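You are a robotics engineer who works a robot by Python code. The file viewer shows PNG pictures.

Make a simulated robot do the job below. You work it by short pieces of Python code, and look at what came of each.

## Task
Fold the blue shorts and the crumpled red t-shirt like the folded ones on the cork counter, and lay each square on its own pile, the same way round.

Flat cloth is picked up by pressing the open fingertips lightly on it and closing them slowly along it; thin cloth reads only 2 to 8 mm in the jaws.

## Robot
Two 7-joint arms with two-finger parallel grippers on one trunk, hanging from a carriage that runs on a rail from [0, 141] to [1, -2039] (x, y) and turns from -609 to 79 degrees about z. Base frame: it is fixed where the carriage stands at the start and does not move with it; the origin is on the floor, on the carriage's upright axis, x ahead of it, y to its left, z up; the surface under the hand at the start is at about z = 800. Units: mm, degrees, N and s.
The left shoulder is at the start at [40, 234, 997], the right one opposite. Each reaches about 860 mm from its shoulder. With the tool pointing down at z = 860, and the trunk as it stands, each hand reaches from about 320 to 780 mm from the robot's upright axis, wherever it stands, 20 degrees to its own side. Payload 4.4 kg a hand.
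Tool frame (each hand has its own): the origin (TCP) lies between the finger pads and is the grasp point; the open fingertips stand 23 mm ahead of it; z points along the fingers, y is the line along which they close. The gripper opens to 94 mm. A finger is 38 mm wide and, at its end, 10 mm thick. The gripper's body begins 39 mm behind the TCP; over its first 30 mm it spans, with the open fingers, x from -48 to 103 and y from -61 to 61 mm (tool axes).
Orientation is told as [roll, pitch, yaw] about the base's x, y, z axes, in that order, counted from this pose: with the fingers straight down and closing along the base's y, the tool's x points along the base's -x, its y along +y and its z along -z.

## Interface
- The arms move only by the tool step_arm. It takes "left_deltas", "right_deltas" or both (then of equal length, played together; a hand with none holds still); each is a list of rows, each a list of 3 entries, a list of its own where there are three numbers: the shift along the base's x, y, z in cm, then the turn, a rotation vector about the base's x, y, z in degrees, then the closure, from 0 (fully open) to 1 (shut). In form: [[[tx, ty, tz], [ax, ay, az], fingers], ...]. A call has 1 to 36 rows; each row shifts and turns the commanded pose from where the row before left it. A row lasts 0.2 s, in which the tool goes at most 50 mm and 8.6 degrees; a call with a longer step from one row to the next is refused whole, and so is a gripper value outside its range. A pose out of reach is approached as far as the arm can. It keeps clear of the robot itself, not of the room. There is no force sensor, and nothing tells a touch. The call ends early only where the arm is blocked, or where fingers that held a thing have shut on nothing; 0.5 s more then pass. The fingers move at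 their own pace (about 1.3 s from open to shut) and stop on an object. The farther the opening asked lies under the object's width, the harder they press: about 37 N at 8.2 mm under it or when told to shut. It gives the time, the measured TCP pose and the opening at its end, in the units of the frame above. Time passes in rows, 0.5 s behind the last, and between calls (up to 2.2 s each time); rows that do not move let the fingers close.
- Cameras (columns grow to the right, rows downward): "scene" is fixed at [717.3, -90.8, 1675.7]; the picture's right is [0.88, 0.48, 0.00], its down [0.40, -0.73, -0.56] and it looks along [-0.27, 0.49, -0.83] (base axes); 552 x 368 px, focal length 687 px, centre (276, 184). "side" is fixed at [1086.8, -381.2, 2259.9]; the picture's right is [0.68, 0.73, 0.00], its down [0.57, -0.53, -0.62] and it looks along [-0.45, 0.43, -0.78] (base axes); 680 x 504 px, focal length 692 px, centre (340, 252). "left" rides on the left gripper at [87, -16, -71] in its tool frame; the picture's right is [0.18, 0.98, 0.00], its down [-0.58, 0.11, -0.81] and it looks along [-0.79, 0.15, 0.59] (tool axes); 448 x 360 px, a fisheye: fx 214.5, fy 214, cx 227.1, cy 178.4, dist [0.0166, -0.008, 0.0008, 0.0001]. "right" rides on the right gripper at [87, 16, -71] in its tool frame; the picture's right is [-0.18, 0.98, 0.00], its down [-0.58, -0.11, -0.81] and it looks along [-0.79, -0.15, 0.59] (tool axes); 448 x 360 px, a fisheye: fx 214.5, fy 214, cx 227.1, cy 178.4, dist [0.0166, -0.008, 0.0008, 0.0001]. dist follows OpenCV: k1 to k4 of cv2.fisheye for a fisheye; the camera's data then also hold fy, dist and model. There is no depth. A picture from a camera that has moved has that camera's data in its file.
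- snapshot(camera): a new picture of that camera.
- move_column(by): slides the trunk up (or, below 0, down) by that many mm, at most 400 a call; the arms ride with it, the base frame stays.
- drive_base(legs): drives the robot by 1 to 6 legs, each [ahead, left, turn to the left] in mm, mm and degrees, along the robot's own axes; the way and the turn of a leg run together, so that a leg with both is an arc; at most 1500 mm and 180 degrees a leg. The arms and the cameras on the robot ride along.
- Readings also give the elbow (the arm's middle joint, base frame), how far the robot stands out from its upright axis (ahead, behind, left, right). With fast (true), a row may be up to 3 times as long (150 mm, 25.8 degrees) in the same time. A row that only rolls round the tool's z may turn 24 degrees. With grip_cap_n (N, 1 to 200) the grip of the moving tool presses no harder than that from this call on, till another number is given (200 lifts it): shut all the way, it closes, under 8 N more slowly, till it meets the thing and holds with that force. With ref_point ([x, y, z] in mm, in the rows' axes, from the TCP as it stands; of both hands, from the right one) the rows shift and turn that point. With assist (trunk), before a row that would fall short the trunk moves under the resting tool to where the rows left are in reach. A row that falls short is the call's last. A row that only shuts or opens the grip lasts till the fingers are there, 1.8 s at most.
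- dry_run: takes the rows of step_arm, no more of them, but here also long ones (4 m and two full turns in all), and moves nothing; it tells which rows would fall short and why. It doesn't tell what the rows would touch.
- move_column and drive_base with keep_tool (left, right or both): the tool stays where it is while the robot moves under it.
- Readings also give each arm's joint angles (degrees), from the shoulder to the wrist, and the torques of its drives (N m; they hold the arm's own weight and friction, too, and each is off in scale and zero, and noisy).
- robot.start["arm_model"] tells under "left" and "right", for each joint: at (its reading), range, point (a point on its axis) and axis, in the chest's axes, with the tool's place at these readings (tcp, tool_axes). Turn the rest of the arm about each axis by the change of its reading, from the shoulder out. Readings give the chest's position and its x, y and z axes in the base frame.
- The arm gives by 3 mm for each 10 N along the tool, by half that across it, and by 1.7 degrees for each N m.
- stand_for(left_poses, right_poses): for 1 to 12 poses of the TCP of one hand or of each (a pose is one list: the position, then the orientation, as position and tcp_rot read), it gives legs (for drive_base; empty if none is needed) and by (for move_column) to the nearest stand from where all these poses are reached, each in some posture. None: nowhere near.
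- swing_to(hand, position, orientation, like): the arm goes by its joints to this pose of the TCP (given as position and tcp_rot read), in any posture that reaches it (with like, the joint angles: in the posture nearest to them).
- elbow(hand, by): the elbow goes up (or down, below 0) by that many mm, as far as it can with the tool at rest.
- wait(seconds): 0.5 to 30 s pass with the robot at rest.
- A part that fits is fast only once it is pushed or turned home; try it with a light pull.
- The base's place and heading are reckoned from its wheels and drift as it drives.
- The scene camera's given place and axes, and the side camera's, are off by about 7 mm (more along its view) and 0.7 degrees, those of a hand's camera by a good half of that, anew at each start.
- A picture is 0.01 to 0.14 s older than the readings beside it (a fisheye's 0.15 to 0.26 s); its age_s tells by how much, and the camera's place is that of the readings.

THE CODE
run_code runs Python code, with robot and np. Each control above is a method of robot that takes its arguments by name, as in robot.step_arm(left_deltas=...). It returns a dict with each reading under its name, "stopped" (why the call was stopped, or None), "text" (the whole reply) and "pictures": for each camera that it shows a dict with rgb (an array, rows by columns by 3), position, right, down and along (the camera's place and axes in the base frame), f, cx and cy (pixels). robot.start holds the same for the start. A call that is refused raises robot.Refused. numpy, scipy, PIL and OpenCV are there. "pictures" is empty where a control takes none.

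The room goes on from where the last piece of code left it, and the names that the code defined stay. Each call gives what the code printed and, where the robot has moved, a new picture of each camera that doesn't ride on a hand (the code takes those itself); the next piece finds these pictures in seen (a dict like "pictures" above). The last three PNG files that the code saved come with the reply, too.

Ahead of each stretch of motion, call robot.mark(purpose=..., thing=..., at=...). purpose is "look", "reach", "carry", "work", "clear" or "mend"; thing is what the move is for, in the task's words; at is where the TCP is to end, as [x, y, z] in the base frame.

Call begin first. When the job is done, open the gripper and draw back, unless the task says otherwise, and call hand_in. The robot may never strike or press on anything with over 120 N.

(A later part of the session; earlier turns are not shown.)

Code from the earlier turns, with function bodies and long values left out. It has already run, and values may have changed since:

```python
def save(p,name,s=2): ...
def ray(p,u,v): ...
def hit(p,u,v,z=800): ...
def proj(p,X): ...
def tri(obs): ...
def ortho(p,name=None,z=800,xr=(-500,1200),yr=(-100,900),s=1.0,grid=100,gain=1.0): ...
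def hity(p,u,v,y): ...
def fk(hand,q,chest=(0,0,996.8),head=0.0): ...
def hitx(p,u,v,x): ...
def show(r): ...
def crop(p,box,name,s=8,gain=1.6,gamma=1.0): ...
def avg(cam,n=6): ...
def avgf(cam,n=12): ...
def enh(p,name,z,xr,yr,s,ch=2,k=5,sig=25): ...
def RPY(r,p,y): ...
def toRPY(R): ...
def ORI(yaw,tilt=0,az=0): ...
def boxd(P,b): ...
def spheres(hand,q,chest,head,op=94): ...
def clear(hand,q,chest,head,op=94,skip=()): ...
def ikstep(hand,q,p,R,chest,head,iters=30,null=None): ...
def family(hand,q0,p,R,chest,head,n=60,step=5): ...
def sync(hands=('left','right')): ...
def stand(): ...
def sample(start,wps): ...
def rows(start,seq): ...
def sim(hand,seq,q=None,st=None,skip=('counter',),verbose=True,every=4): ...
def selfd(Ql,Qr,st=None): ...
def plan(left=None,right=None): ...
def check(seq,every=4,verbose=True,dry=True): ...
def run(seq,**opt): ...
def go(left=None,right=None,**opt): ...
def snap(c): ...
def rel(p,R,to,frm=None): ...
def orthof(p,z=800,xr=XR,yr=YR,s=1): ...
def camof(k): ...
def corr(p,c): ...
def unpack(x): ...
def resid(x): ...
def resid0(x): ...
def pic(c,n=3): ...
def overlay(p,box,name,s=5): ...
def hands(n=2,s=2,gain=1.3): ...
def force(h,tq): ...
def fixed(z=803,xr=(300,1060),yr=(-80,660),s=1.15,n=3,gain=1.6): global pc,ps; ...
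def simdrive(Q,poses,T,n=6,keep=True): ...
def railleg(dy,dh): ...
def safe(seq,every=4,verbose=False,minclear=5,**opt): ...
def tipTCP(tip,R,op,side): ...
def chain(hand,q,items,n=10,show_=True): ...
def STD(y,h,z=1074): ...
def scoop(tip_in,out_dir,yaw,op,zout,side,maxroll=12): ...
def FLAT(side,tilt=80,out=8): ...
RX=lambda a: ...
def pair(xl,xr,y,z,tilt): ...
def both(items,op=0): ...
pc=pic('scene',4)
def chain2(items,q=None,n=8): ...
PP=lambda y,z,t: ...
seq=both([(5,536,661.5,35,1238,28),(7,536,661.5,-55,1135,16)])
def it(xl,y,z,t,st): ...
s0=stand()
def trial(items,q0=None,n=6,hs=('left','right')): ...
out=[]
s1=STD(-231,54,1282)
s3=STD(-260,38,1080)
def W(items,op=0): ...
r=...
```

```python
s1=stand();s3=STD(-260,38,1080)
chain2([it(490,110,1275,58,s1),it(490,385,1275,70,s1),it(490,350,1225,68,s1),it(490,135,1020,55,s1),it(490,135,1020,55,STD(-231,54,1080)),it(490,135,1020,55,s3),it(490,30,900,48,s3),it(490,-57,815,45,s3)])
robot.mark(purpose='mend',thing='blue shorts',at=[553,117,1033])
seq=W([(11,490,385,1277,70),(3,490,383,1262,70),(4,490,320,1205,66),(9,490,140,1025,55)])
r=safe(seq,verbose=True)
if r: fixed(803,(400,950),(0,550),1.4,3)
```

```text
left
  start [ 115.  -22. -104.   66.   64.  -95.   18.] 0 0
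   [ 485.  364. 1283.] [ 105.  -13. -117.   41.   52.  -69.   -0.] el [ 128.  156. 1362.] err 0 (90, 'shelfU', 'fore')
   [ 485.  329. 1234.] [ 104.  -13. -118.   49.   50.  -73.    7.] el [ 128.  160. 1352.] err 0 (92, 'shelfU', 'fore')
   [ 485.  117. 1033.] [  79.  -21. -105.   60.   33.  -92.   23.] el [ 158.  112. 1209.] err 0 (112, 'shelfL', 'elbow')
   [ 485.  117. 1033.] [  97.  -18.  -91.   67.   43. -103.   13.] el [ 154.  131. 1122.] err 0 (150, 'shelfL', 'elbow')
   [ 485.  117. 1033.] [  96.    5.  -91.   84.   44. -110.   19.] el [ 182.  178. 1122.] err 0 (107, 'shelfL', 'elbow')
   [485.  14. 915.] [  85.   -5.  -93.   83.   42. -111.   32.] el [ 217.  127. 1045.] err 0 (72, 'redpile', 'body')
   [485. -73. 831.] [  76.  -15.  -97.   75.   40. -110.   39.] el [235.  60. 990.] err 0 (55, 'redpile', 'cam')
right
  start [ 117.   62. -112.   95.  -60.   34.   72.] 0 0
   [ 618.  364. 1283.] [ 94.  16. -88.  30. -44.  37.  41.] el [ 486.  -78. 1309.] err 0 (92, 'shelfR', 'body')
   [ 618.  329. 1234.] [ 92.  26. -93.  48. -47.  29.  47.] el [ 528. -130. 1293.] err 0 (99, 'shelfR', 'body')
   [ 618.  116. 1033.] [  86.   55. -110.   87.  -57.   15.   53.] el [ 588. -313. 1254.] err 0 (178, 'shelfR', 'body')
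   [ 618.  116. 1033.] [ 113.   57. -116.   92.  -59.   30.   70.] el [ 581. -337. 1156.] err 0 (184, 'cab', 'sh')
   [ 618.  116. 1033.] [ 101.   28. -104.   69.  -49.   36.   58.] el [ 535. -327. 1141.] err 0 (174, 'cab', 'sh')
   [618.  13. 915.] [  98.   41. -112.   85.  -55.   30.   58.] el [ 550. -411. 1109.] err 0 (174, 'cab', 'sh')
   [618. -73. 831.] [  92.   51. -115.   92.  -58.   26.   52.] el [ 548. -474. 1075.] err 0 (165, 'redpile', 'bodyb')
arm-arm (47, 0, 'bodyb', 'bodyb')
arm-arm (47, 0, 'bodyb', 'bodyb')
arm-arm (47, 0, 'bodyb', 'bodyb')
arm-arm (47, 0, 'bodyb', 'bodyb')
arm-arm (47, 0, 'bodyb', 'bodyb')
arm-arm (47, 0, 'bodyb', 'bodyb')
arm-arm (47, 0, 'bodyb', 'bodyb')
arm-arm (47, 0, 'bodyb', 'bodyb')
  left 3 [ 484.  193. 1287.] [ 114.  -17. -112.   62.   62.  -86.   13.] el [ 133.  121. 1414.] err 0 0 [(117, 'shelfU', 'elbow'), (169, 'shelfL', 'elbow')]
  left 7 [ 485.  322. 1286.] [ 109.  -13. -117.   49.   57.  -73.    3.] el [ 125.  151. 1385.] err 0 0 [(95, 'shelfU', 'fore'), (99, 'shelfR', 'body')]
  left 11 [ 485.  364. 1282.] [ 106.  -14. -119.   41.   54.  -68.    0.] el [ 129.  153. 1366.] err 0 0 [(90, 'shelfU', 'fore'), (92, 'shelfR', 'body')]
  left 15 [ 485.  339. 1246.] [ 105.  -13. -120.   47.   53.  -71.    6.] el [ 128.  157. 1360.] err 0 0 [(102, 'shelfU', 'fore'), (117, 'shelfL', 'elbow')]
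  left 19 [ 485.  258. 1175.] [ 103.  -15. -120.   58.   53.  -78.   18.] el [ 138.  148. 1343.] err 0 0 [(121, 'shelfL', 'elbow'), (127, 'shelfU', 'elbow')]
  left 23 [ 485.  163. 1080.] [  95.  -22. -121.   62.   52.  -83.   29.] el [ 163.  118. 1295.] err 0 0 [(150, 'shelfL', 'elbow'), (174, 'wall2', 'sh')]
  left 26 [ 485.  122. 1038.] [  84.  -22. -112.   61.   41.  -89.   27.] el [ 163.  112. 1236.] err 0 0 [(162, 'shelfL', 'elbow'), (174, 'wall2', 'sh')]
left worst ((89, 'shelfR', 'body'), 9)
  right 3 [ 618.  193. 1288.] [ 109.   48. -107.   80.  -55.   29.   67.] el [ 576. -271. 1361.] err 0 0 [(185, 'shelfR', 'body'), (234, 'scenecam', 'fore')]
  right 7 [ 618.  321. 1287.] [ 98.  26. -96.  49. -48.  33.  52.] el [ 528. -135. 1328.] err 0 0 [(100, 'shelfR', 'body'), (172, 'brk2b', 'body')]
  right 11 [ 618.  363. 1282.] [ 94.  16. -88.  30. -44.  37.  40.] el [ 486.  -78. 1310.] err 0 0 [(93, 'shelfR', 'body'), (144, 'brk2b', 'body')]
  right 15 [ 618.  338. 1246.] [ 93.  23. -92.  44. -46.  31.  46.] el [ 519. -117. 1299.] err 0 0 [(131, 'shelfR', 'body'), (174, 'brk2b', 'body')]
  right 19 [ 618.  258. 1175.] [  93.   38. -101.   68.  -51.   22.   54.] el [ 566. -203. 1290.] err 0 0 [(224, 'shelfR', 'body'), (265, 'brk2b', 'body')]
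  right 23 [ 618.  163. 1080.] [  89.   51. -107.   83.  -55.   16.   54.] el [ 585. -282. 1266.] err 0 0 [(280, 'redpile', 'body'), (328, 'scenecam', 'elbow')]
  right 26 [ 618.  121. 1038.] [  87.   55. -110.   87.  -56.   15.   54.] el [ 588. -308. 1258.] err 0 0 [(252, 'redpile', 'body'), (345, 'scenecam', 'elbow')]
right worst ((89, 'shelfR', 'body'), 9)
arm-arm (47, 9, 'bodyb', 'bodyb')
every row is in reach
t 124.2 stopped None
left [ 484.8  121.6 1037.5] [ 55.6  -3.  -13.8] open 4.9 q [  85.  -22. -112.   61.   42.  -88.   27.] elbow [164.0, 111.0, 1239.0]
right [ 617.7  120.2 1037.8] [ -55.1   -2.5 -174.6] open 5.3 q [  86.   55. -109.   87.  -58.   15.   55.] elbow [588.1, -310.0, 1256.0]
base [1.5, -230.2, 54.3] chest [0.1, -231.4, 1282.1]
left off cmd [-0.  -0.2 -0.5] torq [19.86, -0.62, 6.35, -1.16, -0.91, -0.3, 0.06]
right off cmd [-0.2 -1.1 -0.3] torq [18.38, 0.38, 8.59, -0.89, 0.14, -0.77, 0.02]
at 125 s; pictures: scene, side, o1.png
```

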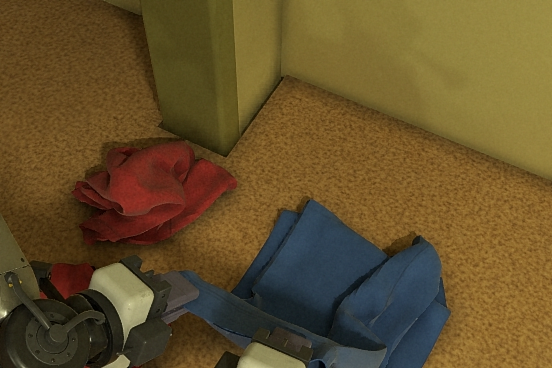

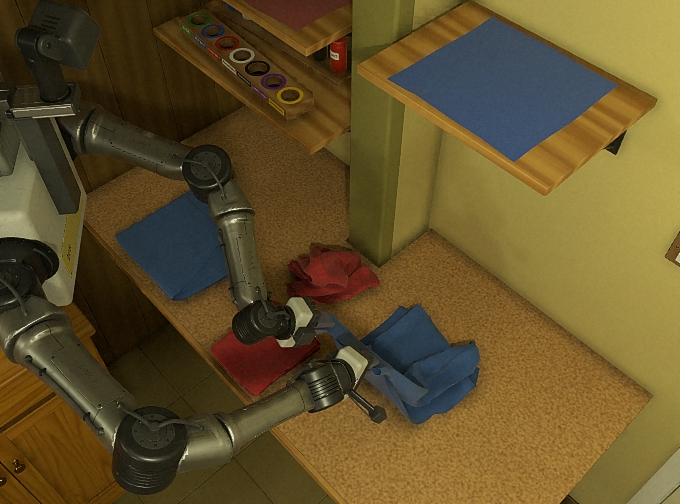

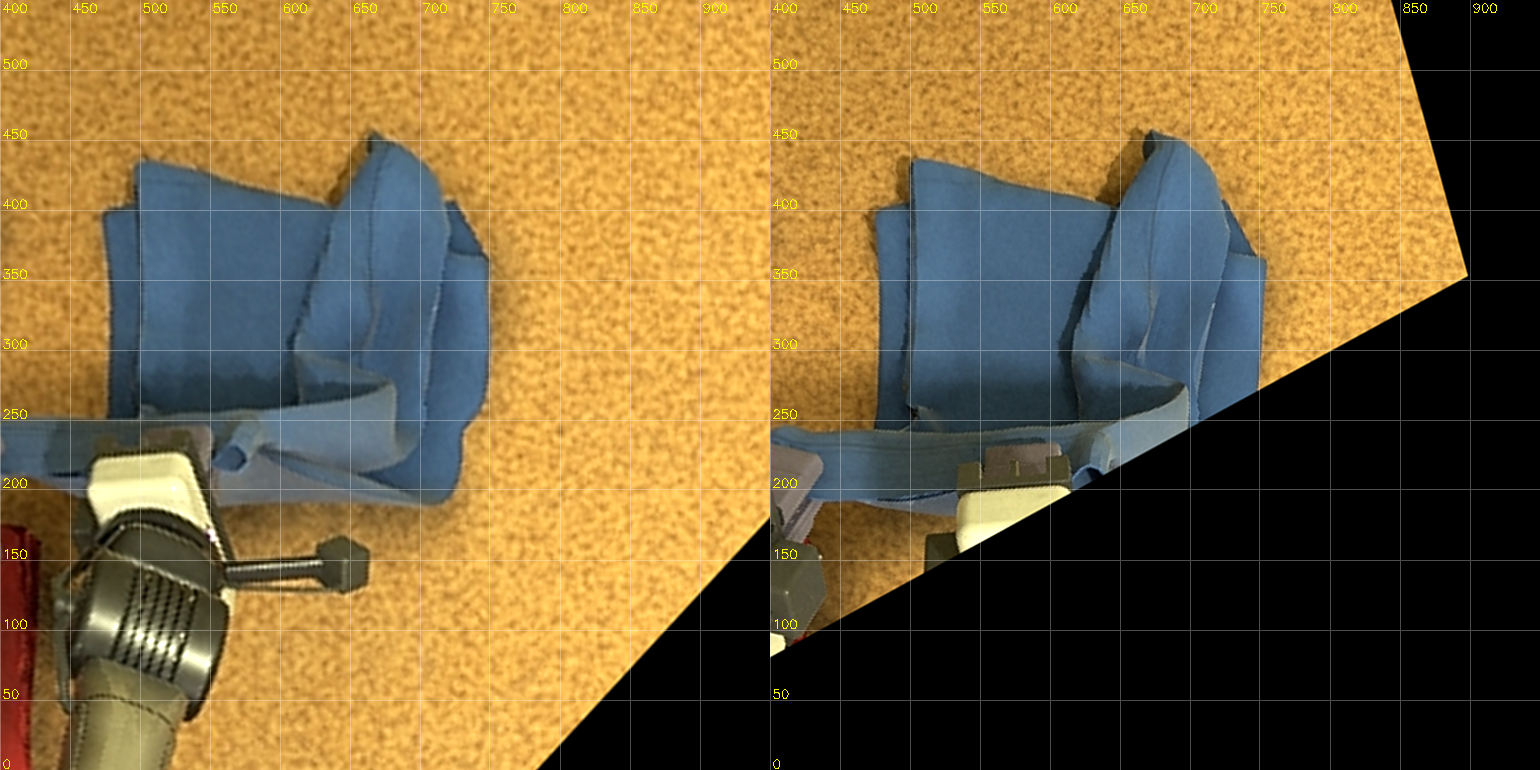

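```python
crop(pc,(220,180,470,368),'c.png',s=5,gain=1.7)
robot.mark(purpose='mend',thing='blue shorts',at=[553,-73,831])
r=show(robot.move_column(by=-200,keep_tool='both'));print(r['stopped'])
if not r['stopped']:
    r=show(robot.drive_base(legs=[railleg(-30,-16)],keep_tool='both'))
sync();s1=stand()
chain2([it(490,140,1025,55,s1),it(490,30,900,48,s1),it(490,-57,815,45,s1)]);
```

```text
t 128.6 stopped None
left [ 484.9  121.8 1038.7] [ 55.6  -3.  -13.8] open 4.9 q [103. -18. -98.  67.  52. -98.  16.] elbow [151.0, 126.0, 1155.0]
right [ 618.1  120.9 1038.4] [ -55.1   -2.5 -174.6] open 5.3 q [ 113.   56. -116.   92.  -59.   30.   70.] elbow [581.0, -332.0, 1162.0]
base [1.5, -230.2, 54.3] chest [0.2, -231.4, 1083.0]
None
t 131.7 stopped None
left [ 484.7  122.1 1038.3] [ 55.5  -3.1 -13.6] open 4.9 q [ 103.    4. -100.   83.   53. -104.   23.] elbow [176.0, 172.0, 1162.0]
right [ 618.   121.2 1038.1] [ -55.3   -2.6 -174.8] open 5.3 q [ 101.   27. -103.   68.  -50.   36.   59.] elbow [534.0, -322.0, 1143.0]
base [-0.5, -261.5, 38.2] chest [0.1, -260.9, 1081.3]
left
  start [ 103.    4. -100.   83.   53. -104.   23.] 0 0
   [485.  14. 915.] [  91.   -6. -101.   83.   52. -106.   37.] el [ 219.  122. 1084.] err 0 (72, 'redpile', 'body')
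   [485. -73. 831.] [  82.  -16. -105.   75.   49. -104.   44.] el [ 241.   56. 1025.] err 0 (55, 'redpile', 'cam')
right
  start [ 101.   27. -103.   68.  -50.   36.   59.] 0 0
   [618.  13. 915.] [  97.   41. -111.   85.  -56.   30.   59.] el [ 552. -411. 1109.] err 0 (176, 'cab', 'sh')
   [618. -73. 831.] [  91.   51. -114.   92.  -59.   26.   53.] el [ 549. -475. 1074.] err 0 (165, 'redpile', 'bodyb')
arm-arm (47, 0, 'bodyb', 'bodyb')
arm-arm (47, 0, 'bodyb', 'bodyb')
arm-arm (47, 0, 'bodyb', 'bodyb')
at 132 s; pictures: scene, side, c.png
```

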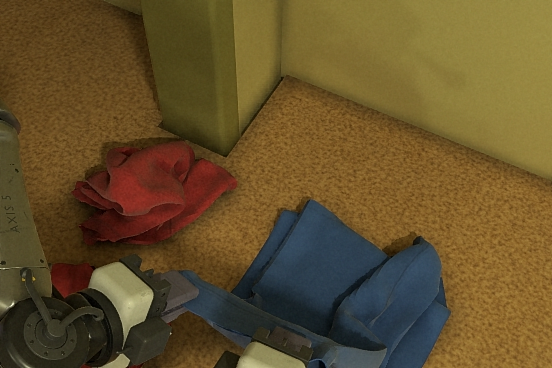

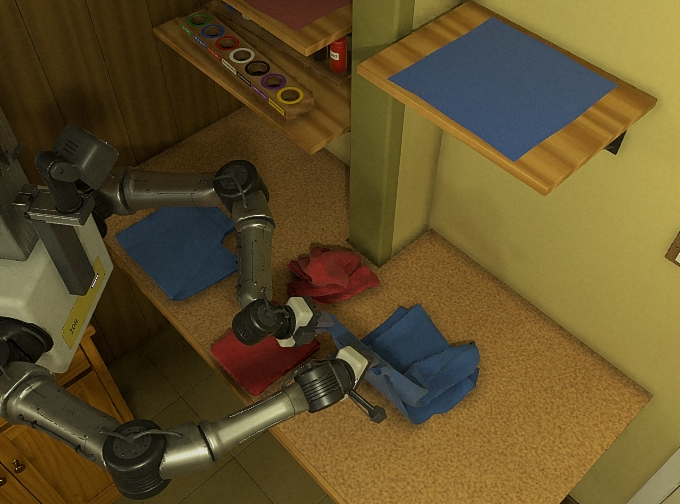

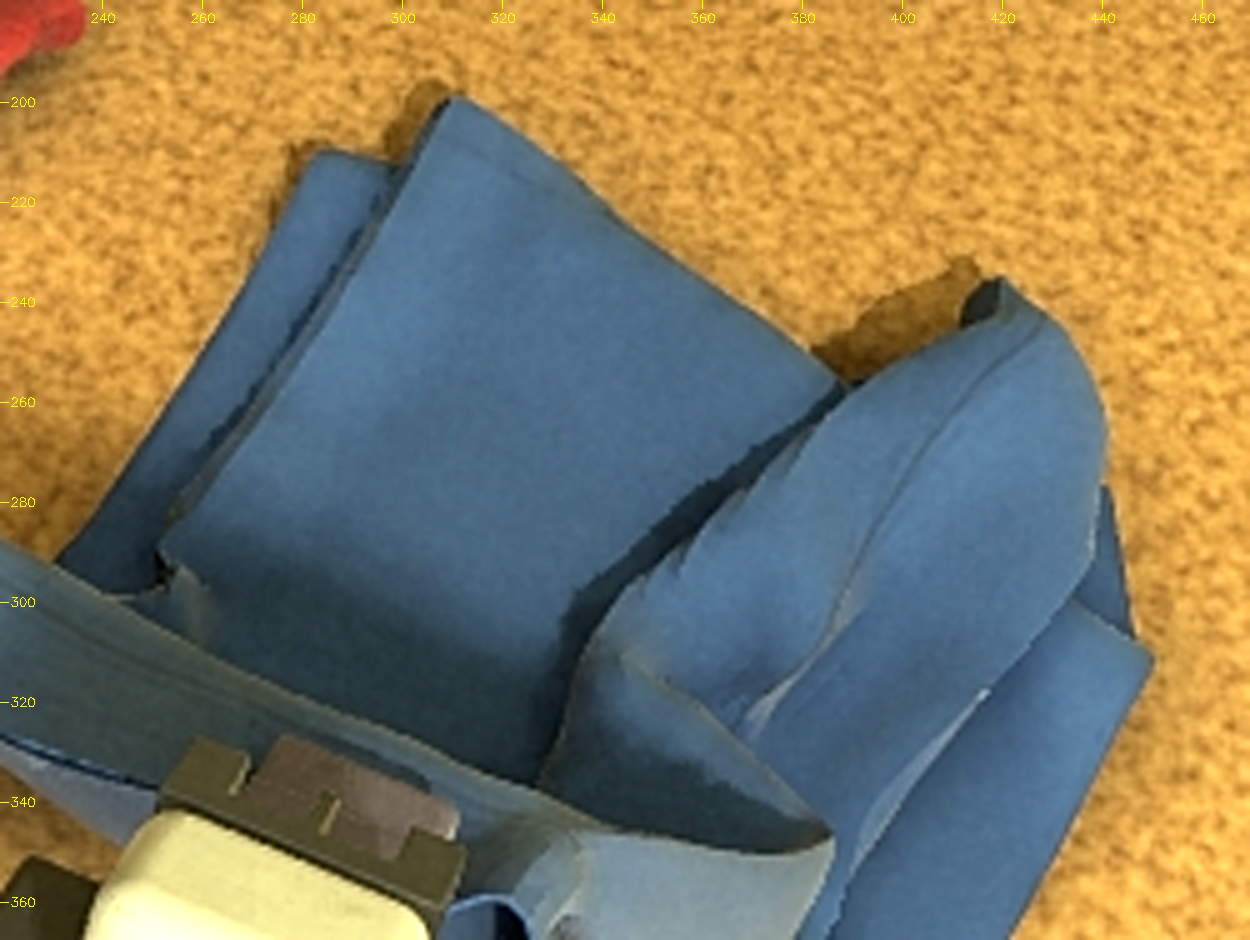

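```python
robot.mark(purpose='mend',thing='blue shorts',at=[553,-75,831])
r=safe(W([(6,490,25,900,50),(6,490,-60,816,50)]))
if r: fixed(803,(400,900),(-120,500),1.4,3);hands(2)
```

```text
left worst ((57, 'redpile', 'cam'), 8)
right worst ((166, 'redpile', 'bodyb'), 8)
arm-arm (47, 0, 'bodyb', 'bodyb')
every row is in reach
t 135.0 stopped None
left [484.2 -77.1 830.8] [ 50.8  -4.2 -13.3] open 4.9 q [  86.  -20. -113.   73.   54. -103.   47.] elbow [250.0, 34.0, 1050.0]
right [617.7 -77.2 831. ] [ -50.4   -3.  -174.9] open 5.3 q [  86.   54. -108.   93.  -56.   24.   46.] elbow [544.0, -491.0, 1056.0]
base [-0.6, -261.6, 38.2] chest [-0.3, -260.6, 1085.1]
left off cmd [-0.6 -0.1  0.2] torq [17.24, -1.19, 7.12, -0.51, -0.56, -0.46, 0.09]
right off cmd [-0.2  0.3  0.3] torq [17.55, 0.94, 7.5, -0.97, 0.22, -0.29, 0.02]
at 136 s; pictures: scene, side, o1.png, hands.png
```

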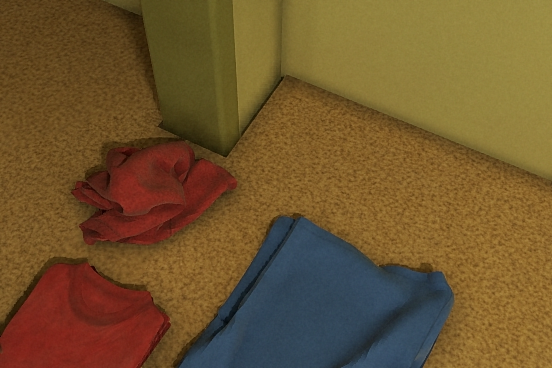

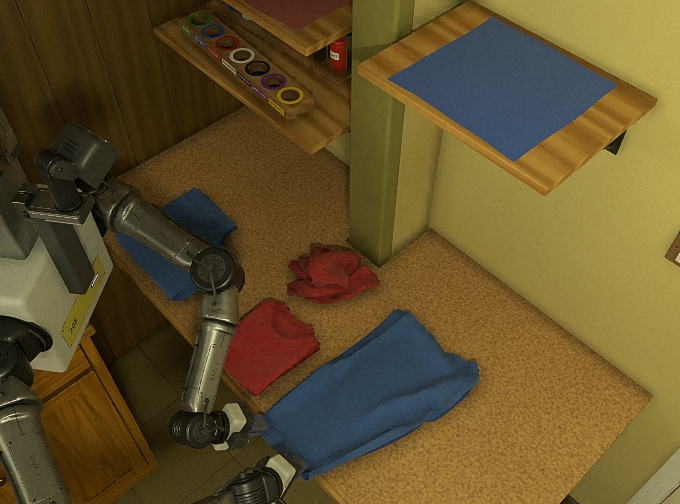

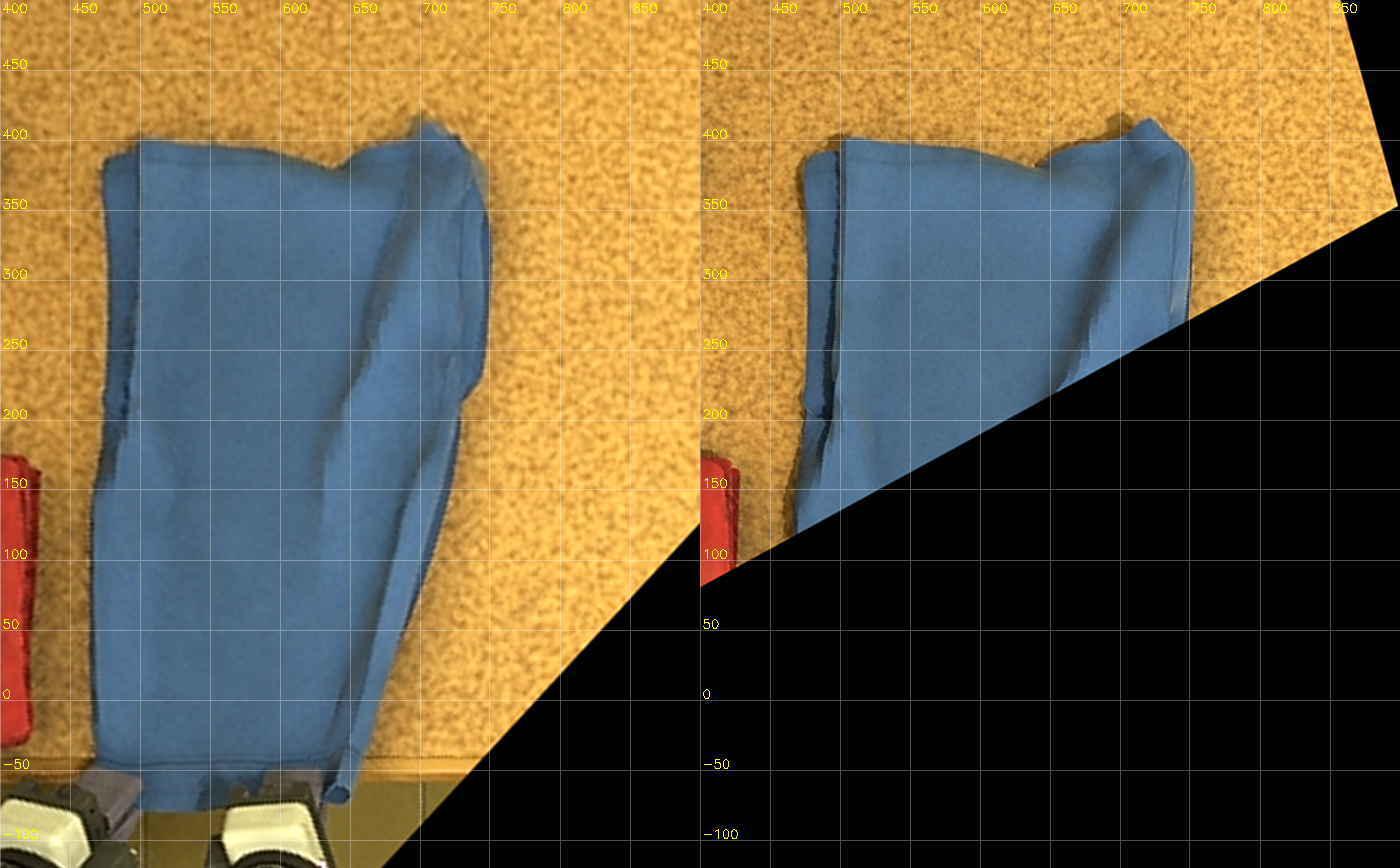

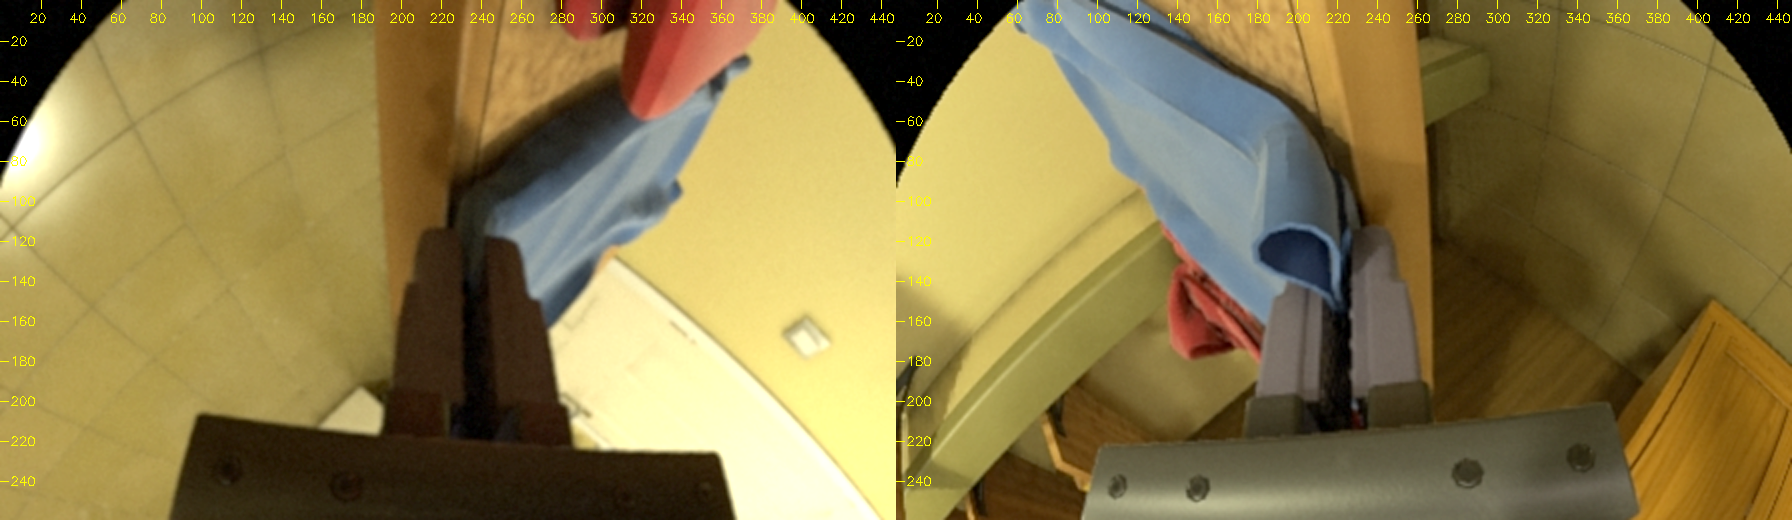

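```python
ps,pc=pic('side',6),pic('scene',6)
crop(pc,(170,190,470,368),'c.png',s=5,gain=1.9)
crop(ps,(250,295,500,495),'c2.png',s=6,gain=1.9)
pr=pic('right',4);crop(pr,(40,0,260,160),'c3.png',s=5,gain=1.1);
```

```text
at 136 s; pictures: c.png, c2.png, c3.png
```

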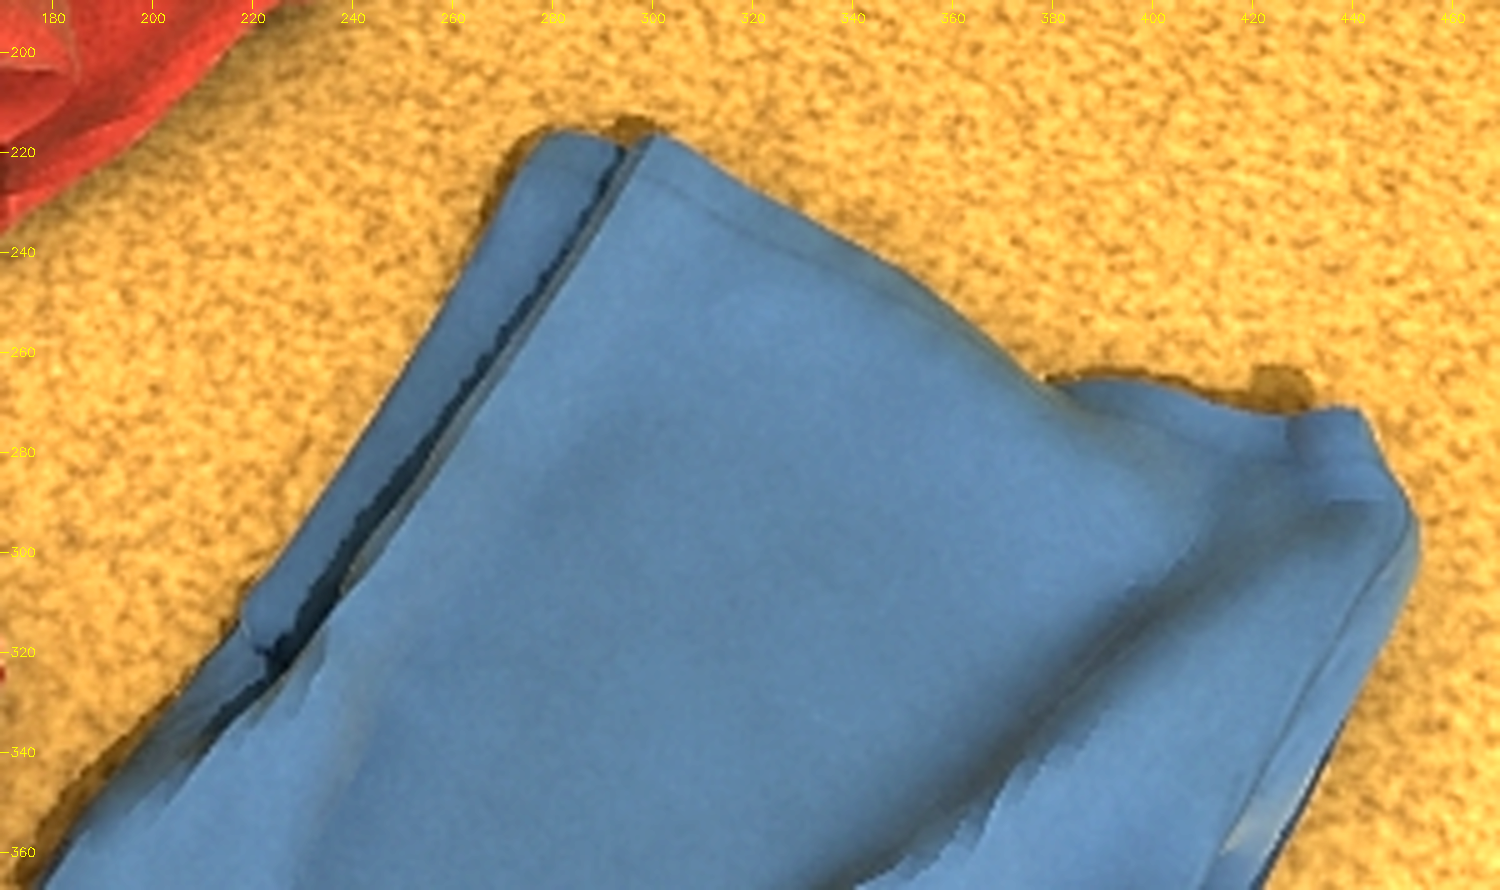

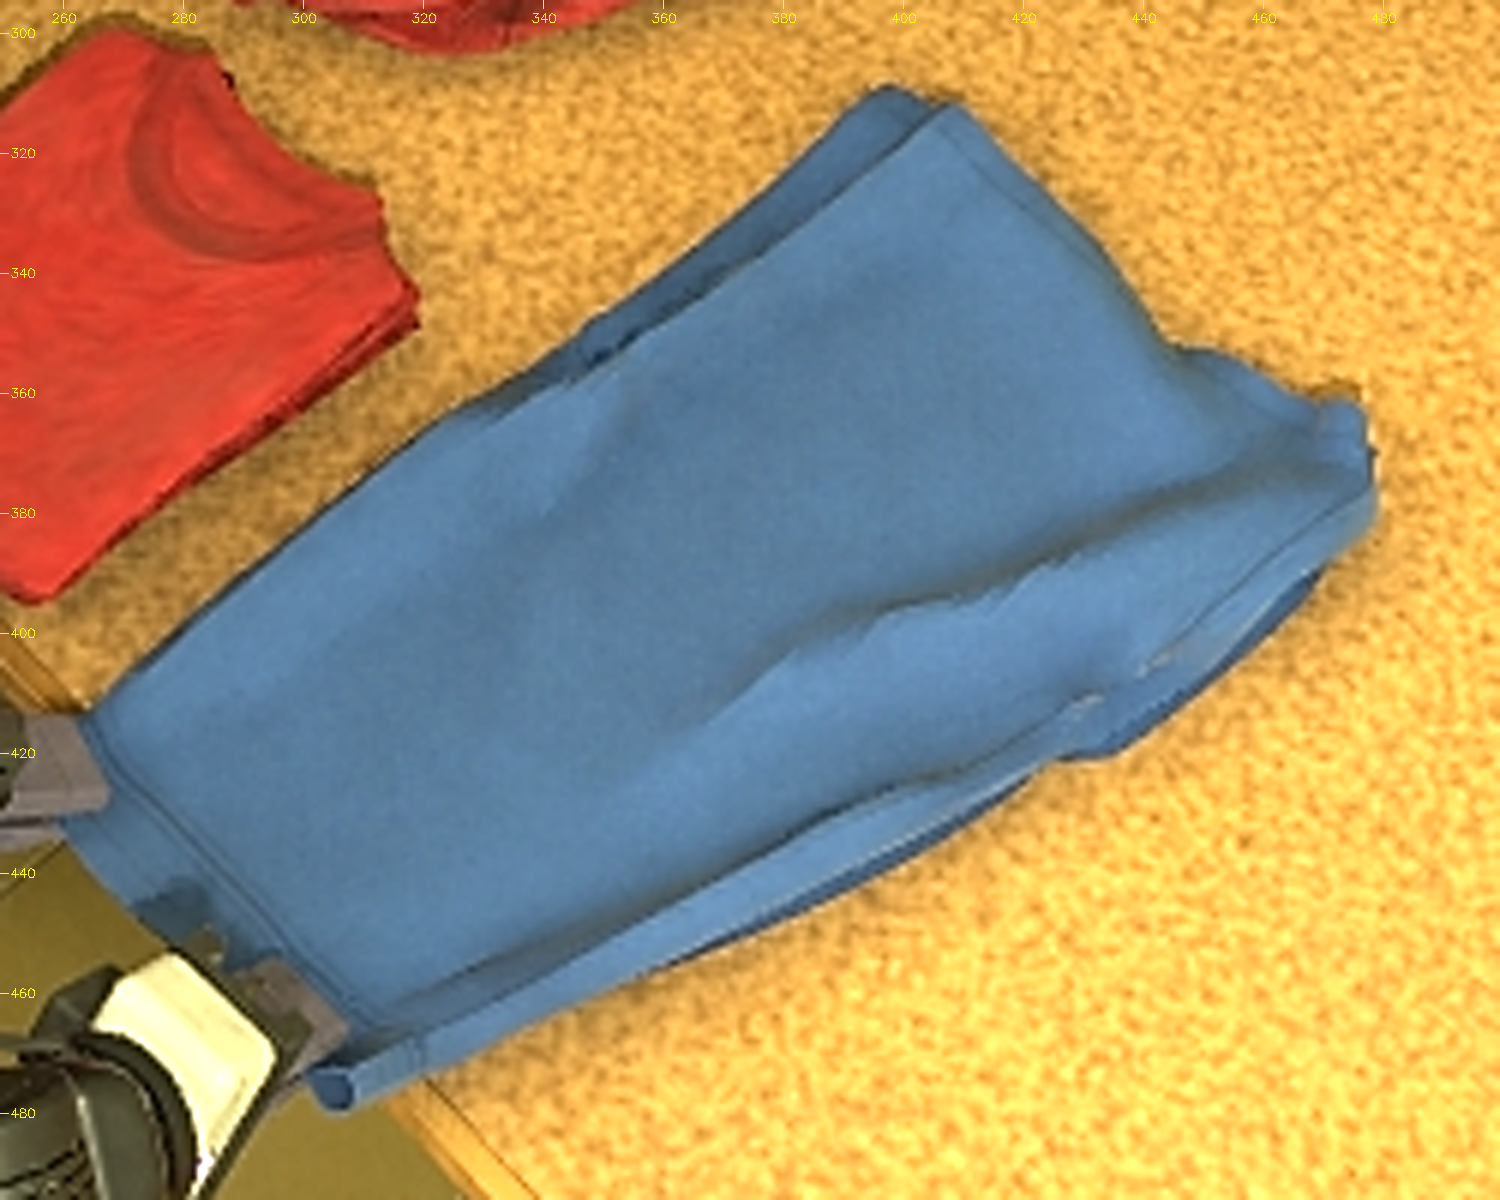

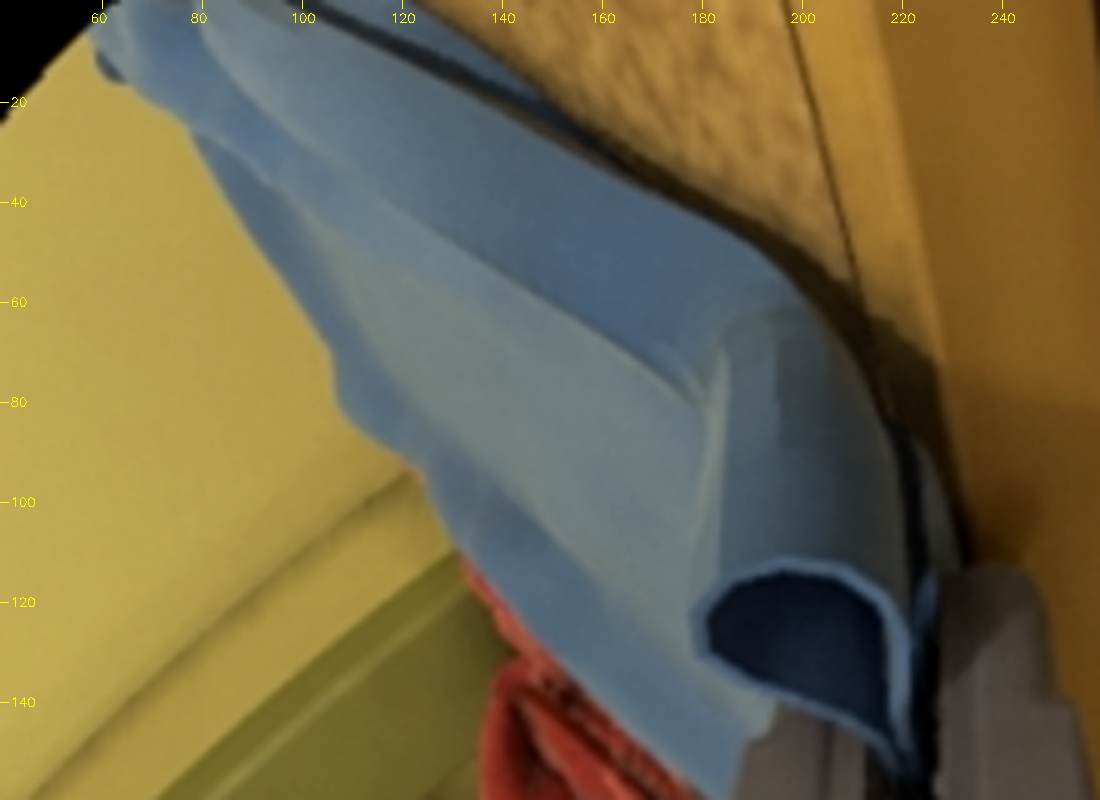

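```python
s1=stand();A=STD(-470,38,1085);B=STD(-470,46,1060)
for yb,hd in((-90,46),(-120,46)):
  C=STD(-300,38,1085);D=STD(yb,hd,1040)
  print('=====')
  chain2([it(490,-60,816,50,s1),it(515,-110,816,50,s1),it(515,-319,816,50,A),it(515,-270,950,40,A),it(515,-170,1040,25,A),it(515,0,1040,25,C),it(515,-50,1020,0,C),it(515,-50,1020,0,STD(-300,hd,1040)),it(515,-50,1020,0,STD(yb-140,hd,1040)),it(515,-50,1000,-20,STD(yb-140,hd,1040)),it(515,90,1000,-20,D),it(515,150,900,-32,D),it(515,172,822,-40,D)]);
```

```text
=====
left
  start [  86.  -20. -113.   73.   54. -103.   47.] 0 0
   [ 510. -127.  831.] [  66.  -22.  -90.   64.   21. -114.   29.] el [232.   2. 950.] err 27 (34, 'redpile', 'elbow')
   [ 510. -336.  831.] [  66.  -22.  -90.   64.   21. -114.   29.] el [ 234. -208.  950.] err 34 (34, 'redpile', 'elbow')
   [ 510. -284.  967.] [  87.  -16.  -85.   73.   47. -114.   32.] el [ 246. -151. 1067.] err 14 (110, 'cab', 'upper')
   [ 510. -179. 1060.] [  92.   -4.  -71.   74.   57. -111.   21.] el [ 213.  -74. 1105.] err 0 (151, 'cab', 'sh')
   [ 510.   -9. 1060.] [  92.   -4.  -71.   74.   57. -111.   21.] el [ 213.   96. 1105.] err 0 (151, 'cab', 'sh')
   [ 510.  -50. 1042.] [  84.   -4.  -60.   73.   67. -106.   27.] el [ 214.   93. 1061.] err 0 (147, 'redpile', 'elbow')
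   [ 510.  -50. 1042.] [  91.  -16.  -59.   60.   69. -105.   19.] el [ 196.   56. 1062.] err 0 (122, 'cab', 'sh')
   [ 510.  -50. 1042.] [  91.  -22.  -60.   61.   69. -105.   26.] el [ 211.   91. 1063.] err 0 (124, 'cab', 'sh')
   [ 510.  -42. 1021.] [  83.  -19.  -52.   63.   75. -100.   27.] el [ 203.  111. 1014.] err 0 (104, 'redpile', 'elbow')
   [ 510.   98. 1021.] [  83.  -19.  -52.   63.   75. -100.   27.] el [ 203.  251. 1014.] err 0 (104, 'redpile', 'elbow')
   [510. 162. 919.] [ 70. -11. -51.  62.  77. -93.  17.] el [171. 283. 934.] err 0 (62, 'bluepile', 'elbow')
   [510. 187. 839.] [ 63. -10. -49.  56.  79. -88.   7.] el [154. 281. 891.] err 0 (19, 'bluepile', 'elbow')
right
  start [  86.   54. -108.   93.  -56.   24.   46.] 0 0
   [ 643. -128.  831.] [  82.   60. -104.   92.  -52.   30.   37.] el [ 534. -530. 1050.] err 0 (176, 'redpile', 'bodyb')
   [ 643. -337.  831.] [  83.   59. -104.   92.  -52.   30.   37.] el [ 534. -739. 1049.] err 0 (179, 'cab', 'sh')
   [ 643. -285.  968.] [ 104.   51. -110.   90.  -59.   46.   61.] el [ 543. -690. 1137.] err 0 (179, 'cab', 'sh')
   [ 643. -180. 1061.] [ 111.   28. -110.   64.  -54.   68.   65.] el [ 524. -545. 1199.] err 0 (179, 'cab', 'sh')
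   [ 643.  -10. 1061.] [ 111.   28. -110.   64.  -54.   68.   65.] el [ 524. -375. 1199.] err 0 (179, 'cab', 'sh')
   [ 643.  -50. 1043.] [ 113.   21. -118.   57.  -56.   89.   66.] el [ 509. -340. 1211.] err 0 (179, 'cab', 'sh')
   [ 643.  -50. 1043.] [ 120.   33. -120.   65.  -56.   92.   70.] el [ 530. -350. 1192.] err 0 (144, 'cab', 'sh')
   [ 643.  -50. 1043.] [ 125.   44. -122.   78.  -59.   91.   72.] el [ 539. -354. 1194.] err 0 (144, 'cab', 'sh')
   [ 643.  -42. 1021.] [ 122.   33. -128.   69.  -60.  104.   71.] el [ 530. -286. 1195.] err 0 (144, 'cab', 'sh')
   [ 643.   98. 1021.] [ 122.   33. -128.   69.  -60.  104.   71.] el [ 530. -146. 1195.] err 0 (144, 'cab', 'sh')
   [643. 162. 919.] [ 106.   18. -131.   50.  -61.  107.   68.] el [ 511.  -36. 1122.] err 0 (145, 'cab', 'sh')
   [643. 187. 840.] [  92.    7. -134.   26.  -64.  112.   59.] el [ 472.   31. 1031.] err 0 (128, 'redpile', 'elbow')
arm-arm (47, 0, 'bodyb', 'bodyb')
arm-arm (56, 0, 'bodyb', 'bodyb')
arm-arm (55, 0, 'bodyb', 'bodyb')
arm-arm (47, 0, 'bodyb', 'bodyb')
arm-arm (47, 0, 'bodyb', 'bodyb')
arm-arm (47, 0, 'bodyb', 'bodyb')
arm-arm (47, 0, 'bodyb', 'bodyb')
arm-arm (47, 0, 'bodyb', 'bodyb')
arm-arm (47, 0, 'bodyb', 'bodyb')
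arm-arm (47, 0, 'bodyb', 'bodyb')
arm-arm (47, 0, 'bodyb', 'bodyb')
arm-arm (47, 0, 'bodyb', 'bodyb')
arm-arm (47, 0, 'bodyb', 'bodyb')
=====
left
  start [  86.  -20. -113.   73.   54. -103.   47.] 0 0
   [ 510. -127.  831.] [  66.  -22.  -90.   64.   21. -114.   29.] el [232.   2. 950.] err 27 (34, 'redpile', 'elbow')
   [ 510. -336.  831.] [  66.  -22.  -90.   64.   21. -114.   29.] el [ 234. -208.  950.] err 34 (34, 'redpile', 'elbow')
   [ 510. -284.  967.] [  87.  -16.  -85.   73.   47. -114.   32.] el [ 246. -151. 1067.] err 14 (110, 'cab', 'upper')
   [ 510. -179. 1060.] [  92.   -4.  -71.   74.   57. -111.   21.] el [ 213.  -74. 1105.] err 0 (151, 'cab', 'sh')
   [ 510.   -9. 1060.] [  92.   -4.  -71.   74.   57. -111.   21.] el [ 213.   96. 1105.] err 0 (151, 'cab', 'sh')
   [ 510.  -50. 1042.] [  84.   -4.  -60.   73.   67. -106.   27.] el [ 214.   93. 1061.] err 0 (147, 'redpile', 'elbow')
   [ 510.  -50. 1042.] [  91.  -16.  -59.   60.   69. -105.   19.] el [ 196.   56. 1062.] err 0 (122, 'cab', 'sh')
   [ 510.  -50. 1042.] [  91.  -19.  -59.   61.   69. -105.   23.] el [ 205.   77. 1062.] err 0 (123, 'cab', 'sh')
   [ 510.  -42. 1021.] [  83.  -16.  -52.   62.   75. -100.   24.] el [ 197.   95. 1016.] err 0 (106, 'redpile', 'elbow')
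   [ 510.   98. 1021.] [  83.  -16.  -52.   62.   75. -100.   24.] el [ 197.  235. 1016.] err 0 (106, 'redpile', 'elbow')
   [510. 162. 919.] [ 71. -10. -50.  60.  78. -94.  13.] el [167. 263. 940.] err 0 (62, 'redpile', 'elbow')
   [510. 187. 839.] [ 64.  -9. -48.  52.  80. -89.   3.] el [153. 259. 901.] err 0 (26, 'bluepile', 'elbow')
right
  start [  86.   54. -108.   93.  -56.   24.   46.] 0 0
   [ 643. -128.  831.] [  82.   60. -104.   92.  -52.   30.   37.] el [ 534. -530. 1050.] err 0 (176, 'redpile', 'bodyb')
   [ 643. -337.  831.] [  83.   59. -104.   92.  -52.   30.   37.] el [ 534. -739. 1049.] err 0 (179, 'cab', 'sh')
   [ 643. -285.  968.] [ 104.   51. -110.   90.  -59.   46.   61.] el [ 543. -690. 1137.] err 0 (179, 'cab', 'sh')
   [ 643. -180. 1061.] [ 111.   28. -110.   64.  -54.   68.   65.] el [ 524. -545. 1199.] err 0 (179, 'cab', 'sh')
   [ 643.  -10. 1061.] [ 111.   28. -110.   64.  -54.   68.   65.] el [ 524. -375. 1199.] err 0 (179, 'cab', 'sh')
   [ 643.  -50. 1043.] [ 113.   21. -118.   57.  -56.   89.   66.] el [ 509. -340. 1211.] err 0 (179, 'cab', 'sh')
   [ 643.  -50. 1043.] [ 120.   33. -120.   65.  -56.   92.   70.] el [ 530. -350. 1192.] err 0 (144, 'cab', 'sh')
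   [ 643.  -50. 1043.] [ 123.   39. -122.   73.  -58.   91.   72.] el [ 536. -353. 1195.] err 0 (144, 'cab', 'sh')
   [ 643.  -42. 1021.] [ 119.   29. -127.   63.  -59.  105.   70.] el [ 523. -283. 1190.] err 0 (144, 'cab', 'sh')
   [ 643.   98. 1021.] [ 119.   29. -127.   63.  -59.  105.   70.] el [ 523. -143. 1190.] err 0 (144, 'cab', 'sh')
   [643. 162. 919.] [ 103.   12. -131.   38.  -61.  110.   63.] el [ 491.  -29. 1101.] err 0 (144, 'cab', 'sh')
   [643. 187. 840.] [  88.   -1. -142.   11.  -58.  114.   52.] el [ 439.   30. 1002.] err 13 (95, 'redpile', 'elbow')
arm-arm (47, 0, 'bodyb', 'bodyb')
arm-arm (56, 0, 'bodyb', 'bodyb')
arm-arm (55, 0, 'bodyb', 'bodyb')
arm-arm (47, 0, 'bodyb', 'bodyb')
arm-arm (47, 0, 'bodyb', 'bodyb')
arm-arm (47, 0, 'bodyb', 'bodyb')
arm-arm (47, 0, 'bodyb', 'bodyb')
arm-arm (47, 0, 'bodyb', 'bodyb')
arm-arm (47, 0, 'bodyb', 'bodyb')
arm-arm (47, 0, 'bodyb', 'bodyb')
arm-arm (47, 0, 'bodyb', 'bodyb')
arm-arm (47, 0, 'bodyb', 'bodyb')
arm-arm (36, 0, 'body', 'fore')
at 136 s; pictures: none, as the robot has not moved
```

```python
robot.mark(purpose='work',thing='blue shorts',at=[551,-330,831])
r=show(robot.drive_base(legs=[railleg(-250,0)]));sync()
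fixed(803,(400,900),(-200,300),1.6,4);hands(2);crop(ps,(200,340,460,504),'c2.png',s=5,gain=1.7);
```

```text
t 142.4 stopped stopped in leg 1: the robot was blocked (the scanner: something stands in the base's way); the commanded pose is now the measured one
left [ 485.  -269.9  830.8] [ 50.5  -4.1 -13.3] open 4.9 q [  86.  -20. -112.   73.   54. -103.   47.] elbow [250.0, -158.0, 1050.0]
right [ 618.2 -269.8  830.5] [ -50.3   -3.1 -174.9] open 5.3 q [  86.   54. -108.   93.  -56.   24.   46.] elbow [545.0, -683.0, 1056.0]
base [4.2, -454.3, 38.0] chest [0.5, -454.1, 1085.1]
at 142 s; pictures: scene, side, o1.png, hands.png, c2.png
```

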